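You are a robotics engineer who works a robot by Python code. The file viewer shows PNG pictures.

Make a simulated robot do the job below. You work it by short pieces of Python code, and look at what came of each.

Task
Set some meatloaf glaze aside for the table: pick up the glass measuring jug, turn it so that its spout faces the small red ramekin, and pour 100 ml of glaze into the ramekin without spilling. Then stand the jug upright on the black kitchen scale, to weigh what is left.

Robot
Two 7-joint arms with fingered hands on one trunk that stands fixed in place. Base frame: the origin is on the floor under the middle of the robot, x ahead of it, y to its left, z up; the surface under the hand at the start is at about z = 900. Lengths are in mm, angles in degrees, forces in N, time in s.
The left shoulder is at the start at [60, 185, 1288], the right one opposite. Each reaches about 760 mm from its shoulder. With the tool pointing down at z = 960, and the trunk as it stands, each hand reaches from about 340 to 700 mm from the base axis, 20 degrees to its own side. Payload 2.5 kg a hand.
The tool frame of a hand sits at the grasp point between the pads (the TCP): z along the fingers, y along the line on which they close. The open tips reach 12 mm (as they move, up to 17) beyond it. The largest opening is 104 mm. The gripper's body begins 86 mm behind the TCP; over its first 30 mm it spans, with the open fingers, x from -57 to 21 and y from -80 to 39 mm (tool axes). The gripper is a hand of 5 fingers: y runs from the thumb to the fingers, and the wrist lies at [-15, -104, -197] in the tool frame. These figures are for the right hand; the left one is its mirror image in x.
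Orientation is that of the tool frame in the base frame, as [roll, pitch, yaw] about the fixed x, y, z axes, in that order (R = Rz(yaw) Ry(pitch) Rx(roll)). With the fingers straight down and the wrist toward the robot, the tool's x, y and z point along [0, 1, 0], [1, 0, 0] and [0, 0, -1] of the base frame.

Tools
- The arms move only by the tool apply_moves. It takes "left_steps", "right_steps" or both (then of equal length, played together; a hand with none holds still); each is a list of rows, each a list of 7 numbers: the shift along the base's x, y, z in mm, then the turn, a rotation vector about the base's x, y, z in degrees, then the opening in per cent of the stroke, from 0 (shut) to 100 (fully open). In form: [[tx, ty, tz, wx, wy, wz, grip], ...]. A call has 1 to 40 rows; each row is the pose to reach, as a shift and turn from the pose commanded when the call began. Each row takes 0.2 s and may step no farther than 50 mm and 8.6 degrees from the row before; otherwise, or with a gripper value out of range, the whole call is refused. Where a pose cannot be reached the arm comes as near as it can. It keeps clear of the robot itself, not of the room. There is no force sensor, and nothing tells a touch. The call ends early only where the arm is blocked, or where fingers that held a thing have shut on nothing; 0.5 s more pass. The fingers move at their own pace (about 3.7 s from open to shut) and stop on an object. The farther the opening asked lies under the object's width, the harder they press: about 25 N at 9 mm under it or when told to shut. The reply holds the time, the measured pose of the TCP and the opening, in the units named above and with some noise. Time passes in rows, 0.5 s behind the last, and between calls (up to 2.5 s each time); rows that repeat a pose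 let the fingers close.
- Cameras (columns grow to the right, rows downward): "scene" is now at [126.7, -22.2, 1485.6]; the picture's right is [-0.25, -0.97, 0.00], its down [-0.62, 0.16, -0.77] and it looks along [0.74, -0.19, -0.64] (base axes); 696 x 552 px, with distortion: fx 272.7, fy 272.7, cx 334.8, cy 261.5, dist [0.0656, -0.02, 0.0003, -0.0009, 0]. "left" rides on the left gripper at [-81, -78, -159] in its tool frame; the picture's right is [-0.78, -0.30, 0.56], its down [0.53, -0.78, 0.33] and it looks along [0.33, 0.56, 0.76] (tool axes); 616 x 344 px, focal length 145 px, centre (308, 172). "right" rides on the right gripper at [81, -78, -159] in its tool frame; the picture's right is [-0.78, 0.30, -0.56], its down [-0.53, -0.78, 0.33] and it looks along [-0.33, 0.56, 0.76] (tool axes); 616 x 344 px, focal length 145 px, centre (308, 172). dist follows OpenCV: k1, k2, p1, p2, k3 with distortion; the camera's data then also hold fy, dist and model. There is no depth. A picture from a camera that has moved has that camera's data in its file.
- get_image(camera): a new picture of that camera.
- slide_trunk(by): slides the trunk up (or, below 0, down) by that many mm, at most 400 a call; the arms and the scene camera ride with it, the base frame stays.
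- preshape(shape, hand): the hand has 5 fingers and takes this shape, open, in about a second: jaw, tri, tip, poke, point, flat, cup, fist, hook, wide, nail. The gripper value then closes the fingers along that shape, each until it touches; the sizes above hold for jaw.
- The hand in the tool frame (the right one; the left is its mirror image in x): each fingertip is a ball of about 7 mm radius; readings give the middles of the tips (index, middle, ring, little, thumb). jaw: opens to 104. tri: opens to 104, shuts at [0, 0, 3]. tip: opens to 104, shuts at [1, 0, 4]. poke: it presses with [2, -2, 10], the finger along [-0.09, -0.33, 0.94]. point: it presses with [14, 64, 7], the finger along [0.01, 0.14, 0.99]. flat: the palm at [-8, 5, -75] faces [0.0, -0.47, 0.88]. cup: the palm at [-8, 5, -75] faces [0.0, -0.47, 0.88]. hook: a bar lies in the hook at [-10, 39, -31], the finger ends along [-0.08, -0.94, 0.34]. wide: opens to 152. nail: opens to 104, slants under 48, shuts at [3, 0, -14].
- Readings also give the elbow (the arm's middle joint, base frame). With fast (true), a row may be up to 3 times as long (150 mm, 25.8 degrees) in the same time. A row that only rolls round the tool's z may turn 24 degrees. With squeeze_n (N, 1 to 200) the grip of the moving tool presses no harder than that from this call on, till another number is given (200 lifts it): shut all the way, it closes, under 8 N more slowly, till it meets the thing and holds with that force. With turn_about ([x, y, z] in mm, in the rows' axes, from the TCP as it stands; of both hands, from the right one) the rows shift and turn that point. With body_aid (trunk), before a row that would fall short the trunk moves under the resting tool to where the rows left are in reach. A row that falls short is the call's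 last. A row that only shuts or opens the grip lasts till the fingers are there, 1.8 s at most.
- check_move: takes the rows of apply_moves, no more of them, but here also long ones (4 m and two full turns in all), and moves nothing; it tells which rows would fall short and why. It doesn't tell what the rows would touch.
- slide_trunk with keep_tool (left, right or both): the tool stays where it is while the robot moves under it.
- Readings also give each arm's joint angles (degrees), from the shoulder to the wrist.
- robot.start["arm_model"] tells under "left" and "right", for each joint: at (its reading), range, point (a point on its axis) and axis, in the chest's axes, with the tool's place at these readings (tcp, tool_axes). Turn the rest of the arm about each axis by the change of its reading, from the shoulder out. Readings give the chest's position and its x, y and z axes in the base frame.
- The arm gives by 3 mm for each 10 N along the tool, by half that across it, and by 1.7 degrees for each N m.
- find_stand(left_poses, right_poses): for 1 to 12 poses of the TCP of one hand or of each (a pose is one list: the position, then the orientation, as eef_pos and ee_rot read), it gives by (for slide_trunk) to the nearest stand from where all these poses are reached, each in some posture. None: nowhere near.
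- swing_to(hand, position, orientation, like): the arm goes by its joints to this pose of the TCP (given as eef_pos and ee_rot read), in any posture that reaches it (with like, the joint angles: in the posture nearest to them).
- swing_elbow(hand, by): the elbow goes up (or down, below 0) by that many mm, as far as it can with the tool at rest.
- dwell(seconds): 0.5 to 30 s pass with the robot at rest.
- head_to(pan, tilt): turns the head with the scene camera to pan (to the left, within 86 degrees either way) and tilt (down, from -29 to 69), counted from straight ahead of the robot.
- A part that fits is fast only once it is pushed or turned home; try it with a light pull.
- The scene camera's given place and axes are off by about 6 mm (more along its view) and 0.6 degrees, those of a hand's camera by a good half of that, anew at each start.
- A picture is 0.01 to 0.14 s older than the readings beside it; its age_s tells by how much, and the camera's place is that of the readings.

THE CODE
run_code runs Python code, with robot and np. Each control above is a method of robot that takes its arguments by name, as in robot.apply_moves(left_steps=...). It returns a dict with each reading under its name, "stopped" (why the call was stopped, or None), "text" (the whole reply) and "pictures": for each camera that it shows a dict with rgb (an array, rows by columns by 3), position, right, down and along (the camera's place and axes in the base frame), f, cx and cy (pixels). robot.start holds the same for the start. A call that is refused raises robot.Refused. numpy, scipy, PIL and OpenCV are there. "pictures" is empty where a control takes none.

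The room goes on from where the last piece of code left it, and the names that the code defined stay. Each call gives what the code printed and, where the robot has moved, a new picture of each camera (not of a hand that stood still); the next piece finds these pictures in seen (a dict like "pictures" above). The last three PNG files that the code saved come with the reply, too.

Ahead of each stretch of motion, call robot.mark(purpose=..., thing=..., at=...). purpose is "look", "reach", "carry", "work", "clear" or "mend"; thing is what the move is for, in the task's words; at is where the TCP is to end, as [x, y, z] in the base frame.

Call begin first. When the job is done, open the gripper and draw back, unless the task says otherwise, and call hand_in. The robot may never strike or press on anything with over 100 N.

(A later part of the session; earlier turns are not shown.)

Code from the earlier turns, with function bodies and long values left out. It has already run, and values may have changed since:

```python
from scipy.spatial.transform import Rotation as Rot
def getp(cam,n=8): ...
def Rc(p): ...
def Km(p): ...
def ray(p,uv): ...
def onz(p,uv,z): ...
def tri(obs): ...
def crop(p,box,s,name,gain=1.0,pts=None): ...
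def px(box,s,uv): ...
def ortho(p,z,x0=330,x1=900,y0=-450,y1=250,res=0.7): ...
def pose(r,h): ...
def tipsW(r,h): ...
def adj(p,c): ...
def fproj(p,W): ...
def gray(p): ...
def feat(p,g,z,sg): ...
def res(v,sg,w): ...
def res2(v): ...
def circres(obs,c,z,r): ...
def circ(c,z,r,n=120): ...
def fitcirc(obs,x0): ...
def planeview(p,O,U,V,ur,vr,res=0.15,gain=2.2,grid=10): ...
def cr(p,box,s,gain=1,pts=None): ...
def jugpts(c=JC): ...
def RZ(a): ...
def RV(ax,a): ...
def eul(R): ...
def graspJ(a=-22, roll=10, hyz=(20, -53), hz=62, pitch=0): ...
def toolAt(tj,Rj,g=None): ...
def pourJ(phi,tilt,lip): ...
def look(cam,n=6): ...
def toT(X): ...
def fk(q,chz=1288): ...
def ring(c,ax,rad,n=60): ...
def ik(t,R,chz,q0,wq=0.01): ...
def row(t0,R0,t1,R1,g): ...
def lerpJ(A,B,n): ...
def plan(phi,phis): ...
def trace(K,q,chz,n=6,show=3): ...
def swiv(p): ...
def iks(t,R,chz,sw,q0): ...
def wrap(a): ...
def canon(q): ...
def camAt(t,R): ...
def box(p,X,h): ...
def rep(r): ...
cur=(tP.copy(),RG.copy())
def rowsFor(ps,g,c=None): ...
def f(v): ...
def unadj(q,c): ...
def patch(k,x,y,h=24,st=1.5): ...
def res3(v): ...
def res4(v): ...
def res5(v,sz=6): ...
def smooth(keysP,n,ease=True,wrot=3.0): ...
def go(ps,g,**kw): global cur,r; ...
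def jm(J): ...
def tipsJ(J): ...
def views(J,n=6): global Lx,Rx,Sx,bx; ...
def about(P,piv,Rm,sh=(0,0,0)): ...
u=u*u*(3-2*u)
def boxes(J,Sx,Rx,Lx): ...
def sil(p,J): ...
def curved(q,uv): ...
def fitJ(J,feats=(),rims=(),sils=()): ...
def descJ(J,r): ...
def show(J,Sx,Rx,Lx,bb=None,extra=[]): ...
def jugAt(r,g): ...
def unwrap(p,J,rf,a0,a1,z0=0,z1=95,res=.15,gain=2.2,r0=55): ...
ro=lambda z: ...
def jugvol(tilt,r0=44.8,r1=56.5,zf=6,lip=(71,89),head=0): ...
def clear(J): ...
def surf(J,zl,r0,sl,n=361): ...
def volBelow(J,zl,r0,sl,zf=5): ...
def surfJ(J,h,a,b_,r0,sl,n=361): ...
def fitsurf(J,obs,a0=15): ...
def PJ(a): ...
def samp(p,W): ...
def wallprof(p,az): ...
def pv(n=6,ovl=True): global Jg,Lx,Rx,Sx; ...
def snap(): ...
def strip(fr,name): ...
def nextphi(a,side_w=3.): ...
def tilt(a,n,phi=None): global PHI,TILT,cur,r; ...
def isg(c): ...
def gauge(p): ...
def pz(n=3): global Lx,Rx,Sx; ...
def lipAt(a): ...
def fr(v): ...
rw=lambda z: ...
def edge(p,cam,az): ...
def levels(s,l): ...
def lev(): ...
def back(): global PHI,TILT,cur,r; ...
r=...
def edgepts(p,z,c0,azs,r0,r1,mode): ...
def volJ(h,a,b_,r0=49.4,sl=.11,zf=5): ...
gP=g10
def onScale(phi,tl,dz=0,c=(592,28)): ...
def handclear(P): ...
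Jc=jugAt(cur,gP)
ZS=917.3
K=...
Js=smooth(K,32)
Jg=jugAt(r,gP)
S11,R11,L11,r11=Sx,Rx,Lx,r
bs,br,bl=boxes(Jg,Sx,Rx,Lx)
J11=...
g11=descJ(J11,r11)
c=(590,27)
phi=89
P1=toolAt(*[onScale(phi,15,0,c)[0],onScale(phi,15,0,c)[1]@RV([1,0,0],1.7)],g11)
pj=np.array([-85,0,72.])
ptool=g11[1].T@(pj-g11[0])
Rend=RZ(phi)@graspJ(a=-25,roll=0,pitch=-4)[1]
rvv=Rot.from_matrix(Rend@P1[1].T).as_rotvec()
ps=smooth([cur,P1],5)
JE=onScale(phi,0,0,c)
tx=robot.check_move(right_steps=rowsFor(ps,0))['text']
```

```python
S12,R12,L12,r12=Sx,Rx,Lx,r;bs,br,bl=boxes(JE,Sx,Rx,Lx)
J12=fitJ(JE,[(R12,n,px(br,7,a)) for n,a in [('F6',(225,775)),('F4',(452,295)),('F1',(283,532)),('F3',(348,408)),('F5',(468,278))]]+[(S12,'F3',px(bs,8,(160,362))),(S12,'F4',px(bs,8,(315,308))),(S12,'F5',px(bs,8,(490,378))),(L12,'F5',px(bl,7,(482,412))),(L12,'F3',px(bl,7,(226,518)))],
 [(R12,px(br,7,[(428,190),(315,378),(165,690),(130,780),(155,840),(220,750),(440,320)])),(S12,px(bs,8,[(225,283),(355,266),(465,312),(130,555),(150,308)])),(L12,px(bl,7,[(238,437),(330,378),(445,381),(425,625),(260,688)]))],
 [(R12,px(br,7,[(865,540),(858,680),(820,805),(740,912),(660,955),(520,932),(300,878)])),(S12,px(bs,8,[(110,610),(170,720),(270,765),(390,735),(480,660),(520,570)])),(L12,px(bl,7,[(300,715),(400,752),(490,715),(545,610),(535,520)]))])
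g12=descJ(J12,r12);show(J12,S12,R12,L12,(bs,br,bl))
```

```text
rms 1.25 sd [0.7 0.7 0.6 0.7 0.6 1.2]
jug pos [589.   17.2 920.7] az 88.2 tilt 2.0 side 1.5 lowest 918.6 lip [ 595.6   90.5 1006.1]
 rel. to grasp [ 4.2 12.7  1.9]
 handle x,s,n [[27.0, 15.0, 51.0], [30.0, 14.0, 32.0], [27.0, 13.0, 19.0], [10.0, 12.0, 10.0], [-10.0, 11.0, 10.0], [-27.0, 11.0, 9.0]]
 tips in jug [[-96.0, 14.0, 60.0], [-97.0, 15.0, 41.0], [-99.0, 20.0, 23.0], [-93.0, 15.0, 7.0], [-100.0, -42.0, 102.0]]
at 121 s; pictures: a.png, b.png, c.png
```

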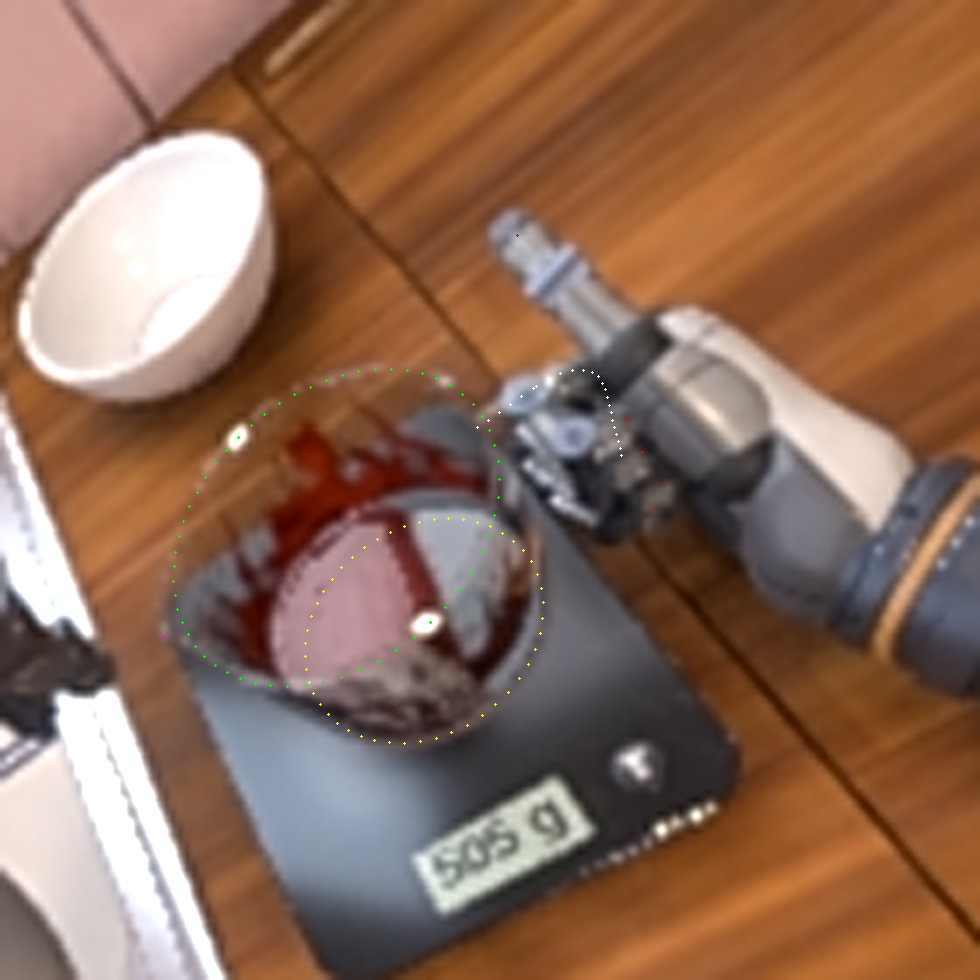

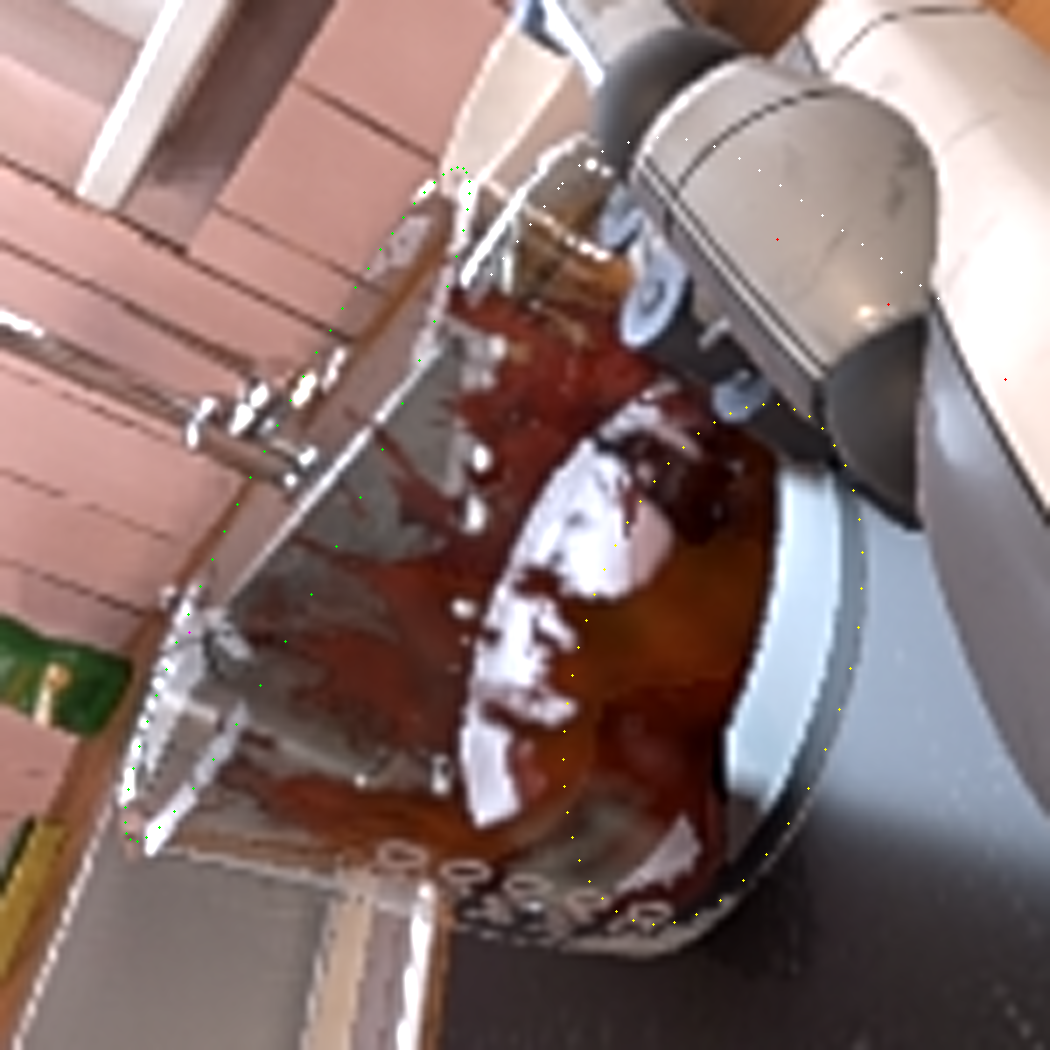

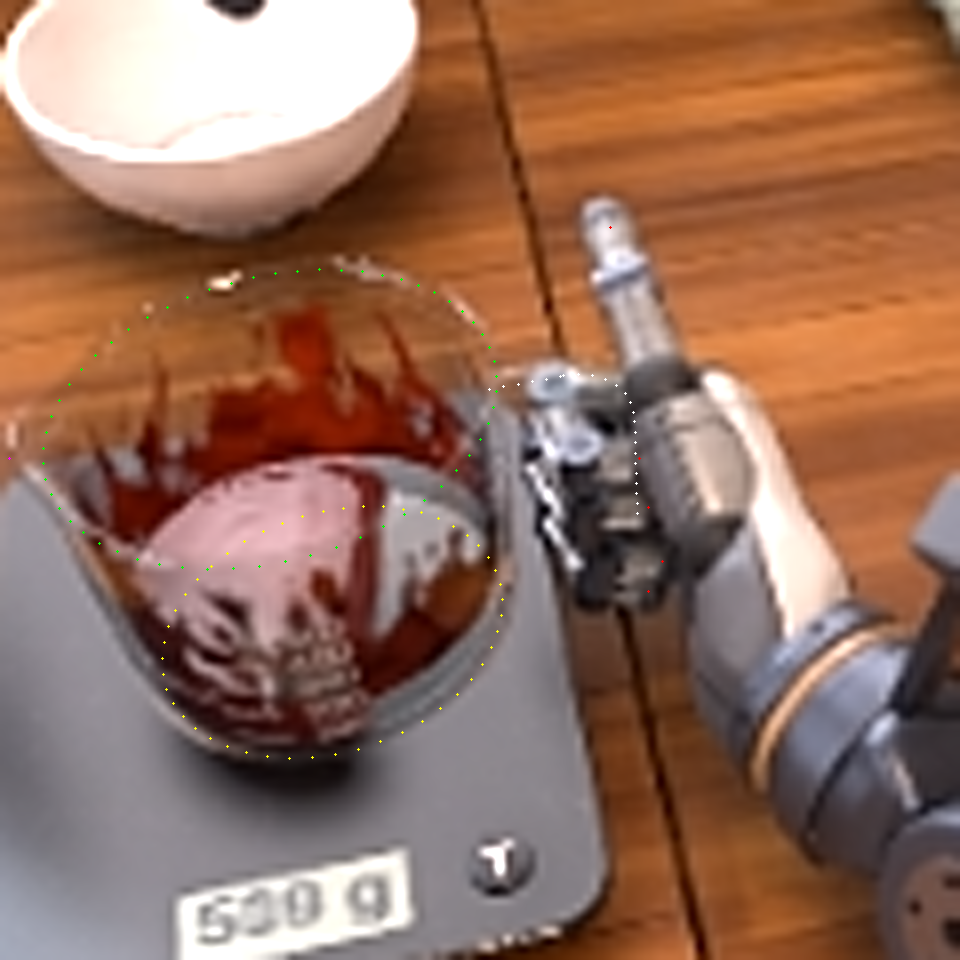

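```python
dE=RZ(88.2)[:,0];latE=RZ(88.2)[:,1]
piv=J12[0]+J12[1]@[-97,0,50]
PE=about(cur,piv,RV(latE,1.5),np.array([0,0,-3.])-2*dE)
robot.mark(purpose='clear',thing='glass measuring jug',at=[530.,-190.,1130.])
ps=smooth([cur,PE],3)+[PE]
go(ps,[0,0,100,100])
JE=(np.array([589,16.5,ZS]),RZ(88.2));print(tipsJ(JE));views(JE)
```

```text
t 121.9 stopped None
right_eef_pos [605.5, -18.8, 976.9]
right_ee_rot [-26.3, -87.4, -89.6]
right_width 39.2
right_fingertips [[7.5, 30.9, -16.3], [-10.2, 36.3, -9.6], [-27.9, 27.3, -16.0], [-45.5, 18.8, -30.6], [48.9, 48.1, -41.0]]
right_joint angles [69.6, 26.0, -119.8, 69.7, -63.6, -48.5, -111.6]
right_elbow [292.4, -288.1, 1130.6]
chest position [0.2, 0.2, 1228.4]
err [-0.   0.9  1. ] [0.1  0.04 0.1 ]
["right joints allow a turn about the tool's z of: [120.0, -40.0]"]
[[-62.6, -39.2, 65.8], [-57.9, -46.8, 48.3], [-59.2, -35.9, 30.5], [-68.3, -22.2, 12.5], [-94.0, -44.8, 105.8]]
at 122 s; pictures: scene, right, a.png, b.png, c.png
```

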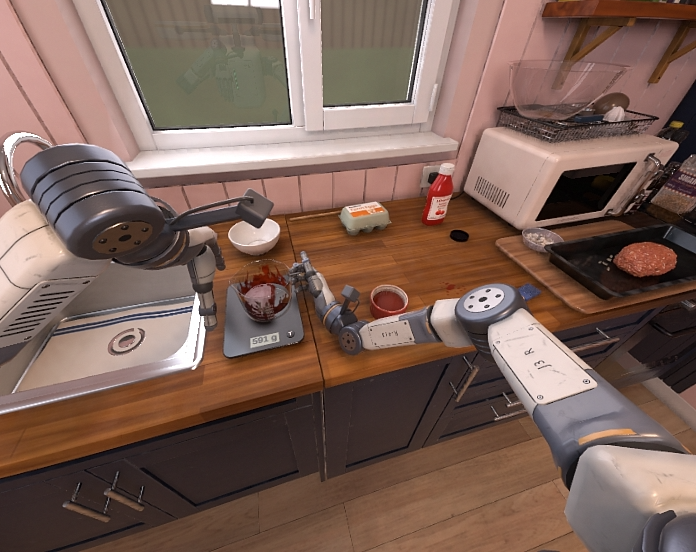

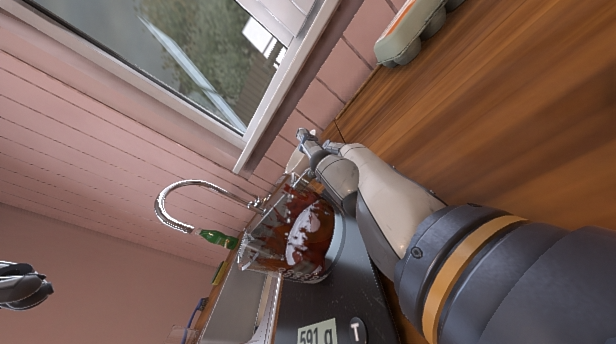

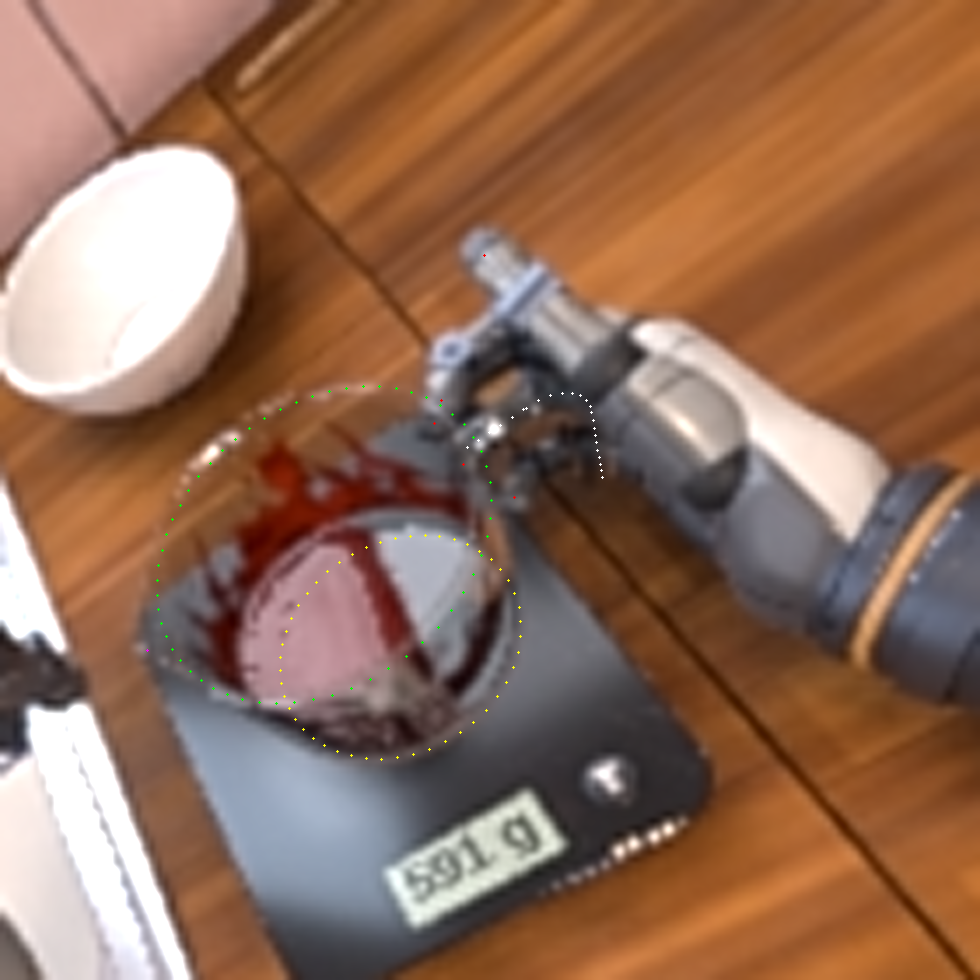

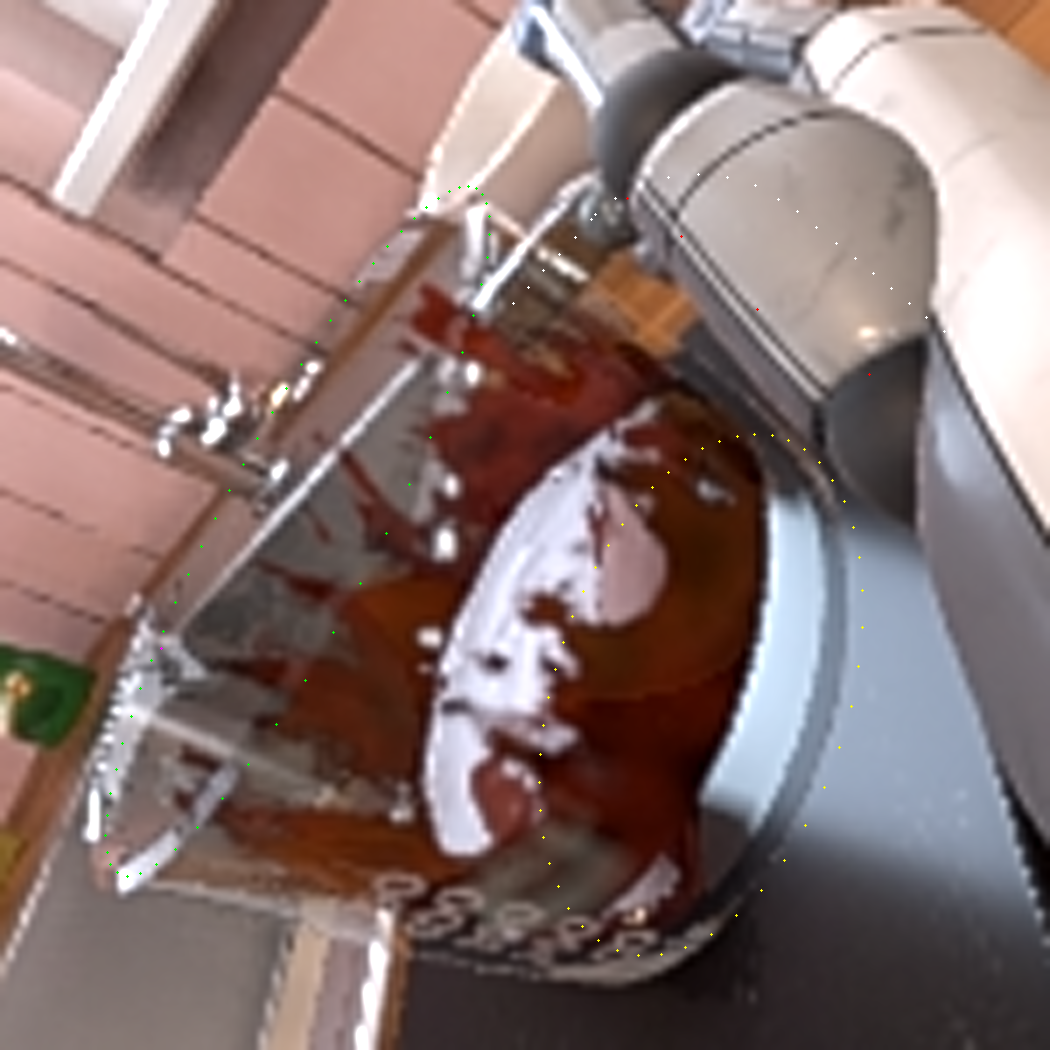

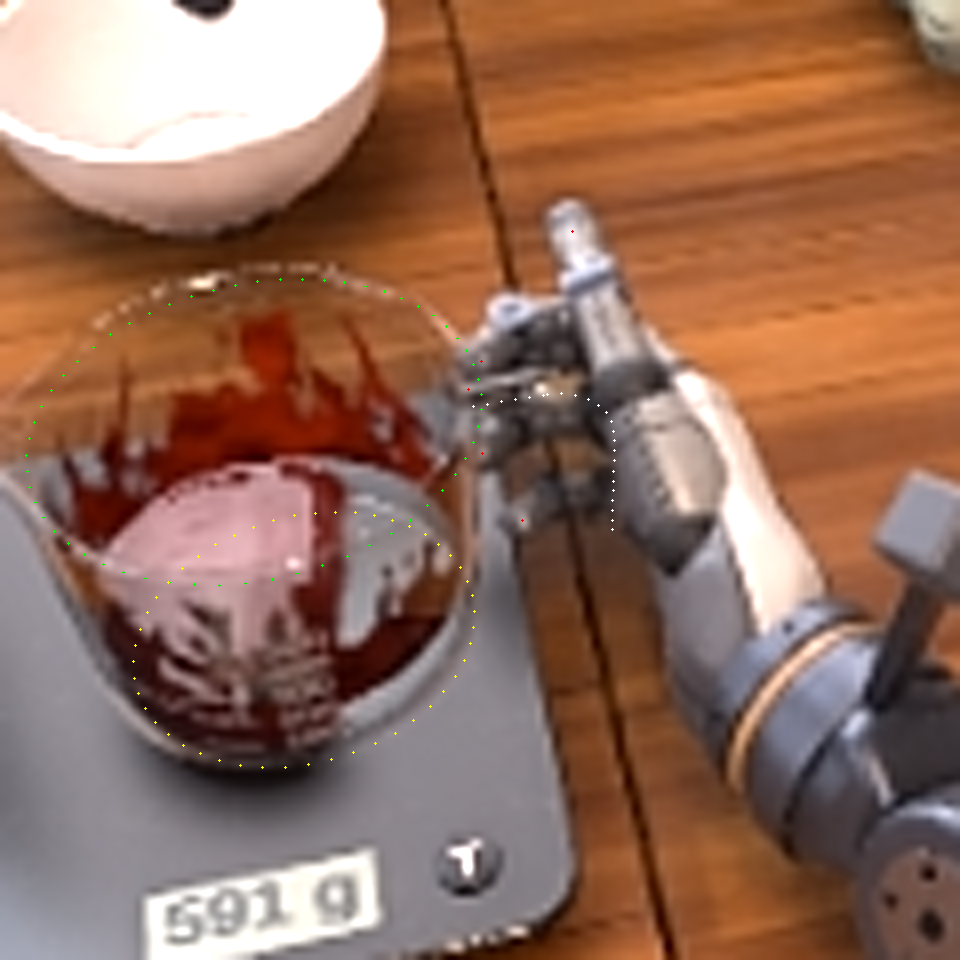

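```python
K=[cur,(cur[0]-28*dE-5*latE+[0,0,14],cur[1]),(cur[0]-65*dE-6*latE+[0,0,80],RV(latE,6)@cur[1]),(cur[0]-120*dE+[-25,0,165],RV(latE,12)@cur[1])]
ps=smooth(K,13);print([handclear(p) for p in ps])
robot.mark(purpose='clear',thing='glass measuring jug',at=[float(x) for x in np.round(ps[-1][0])])
go(ps,100)
Sx,Lx,Rx=look('scene',8),look('left',8),look('right',8)
crop(Sx,(205,195,505,375),4,'a.png',1.0);crop(Lx,(300,40,616,240),4,'b.png',1.0)
```

```text
[(11, None, None), (15, None, None), (23, None, None), (37, None, 23), (61, None, 29), (88, None, 51), (111, None, 72), (133, None, 88), (153, None, 108), (169, None, 126), (182, None, 139), (191, None, 144), (194, None, 147)]
t 124.9 stopped None
right_eef_pos [577.8, -137.7, 1140.2]
right_ee_rot [155.1, -80.8, 88.6]
right_width 40.1
right_fingertips [[7.5, 32.6, -16.7], [-10.7, 36.7, -9.7], [-27.7, 31.3, -15.2], [-46.9, 20.9, -31.2], [48.9, 48.1, -41.0]]
right_joint angles [102.7, 61.0, -123.7, 104.2, -49.9, -23.8, -134.0]
right_elbow [202.8, -414.1, 1250.7]
chest position [0.3, -0.2, 1228.1]
err [ 1.   2.  -0.7] [ 0.3  -0.18 -0.28]
["right joints allow a turn about the tool's z of: [30.0, -110.0]"]
at 125 s; pictures: scene, right, a.png, b.png
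```

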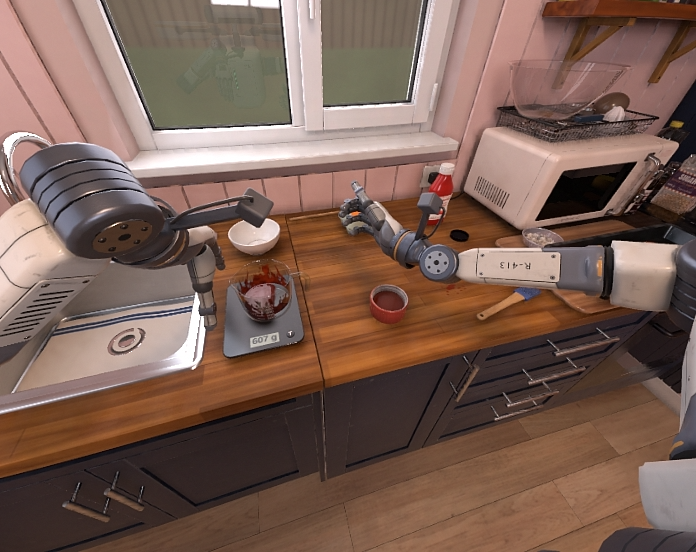

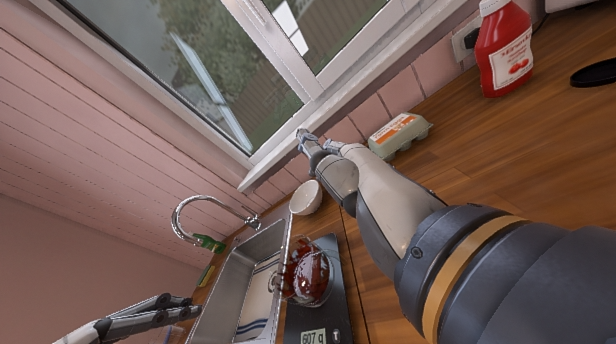

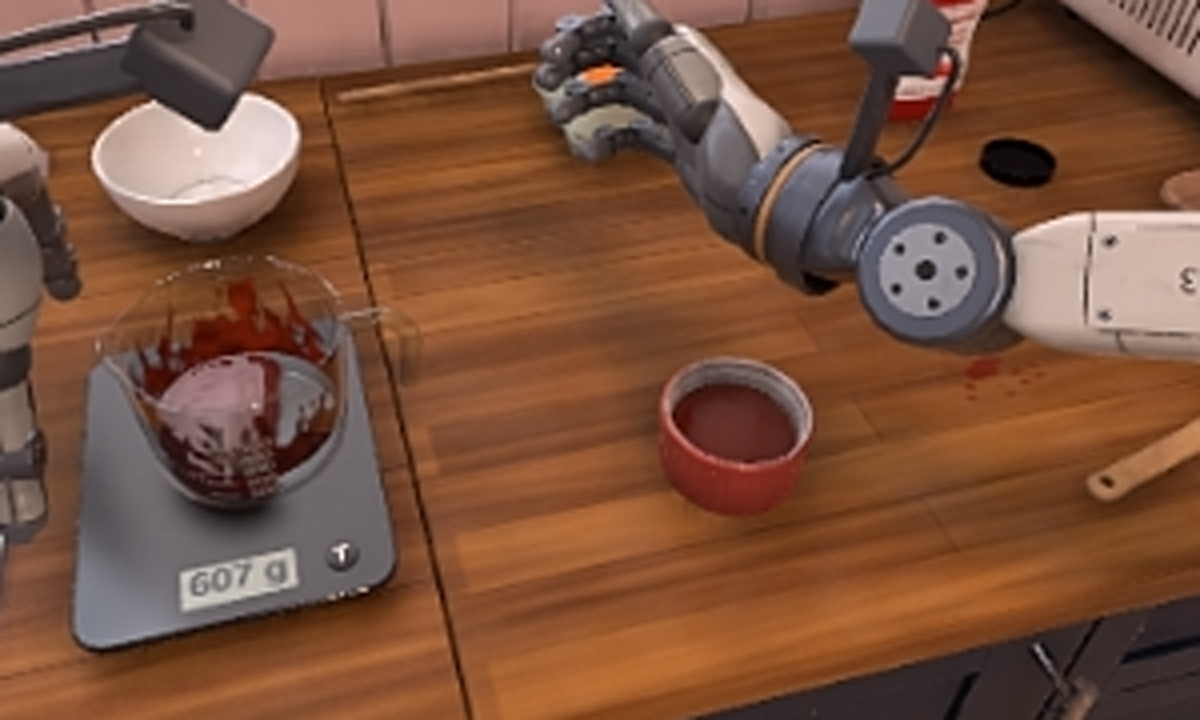

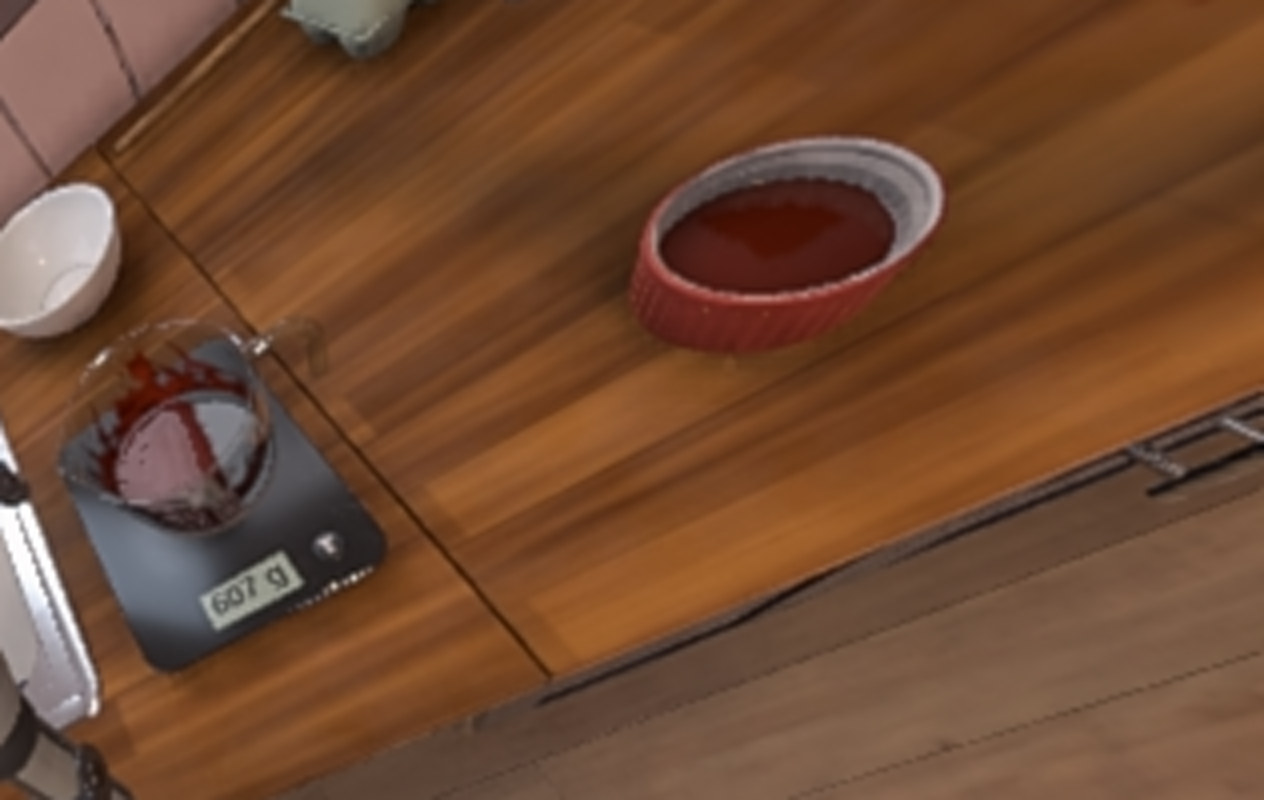

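Request:
hand_in()

```text
Handed in.
```

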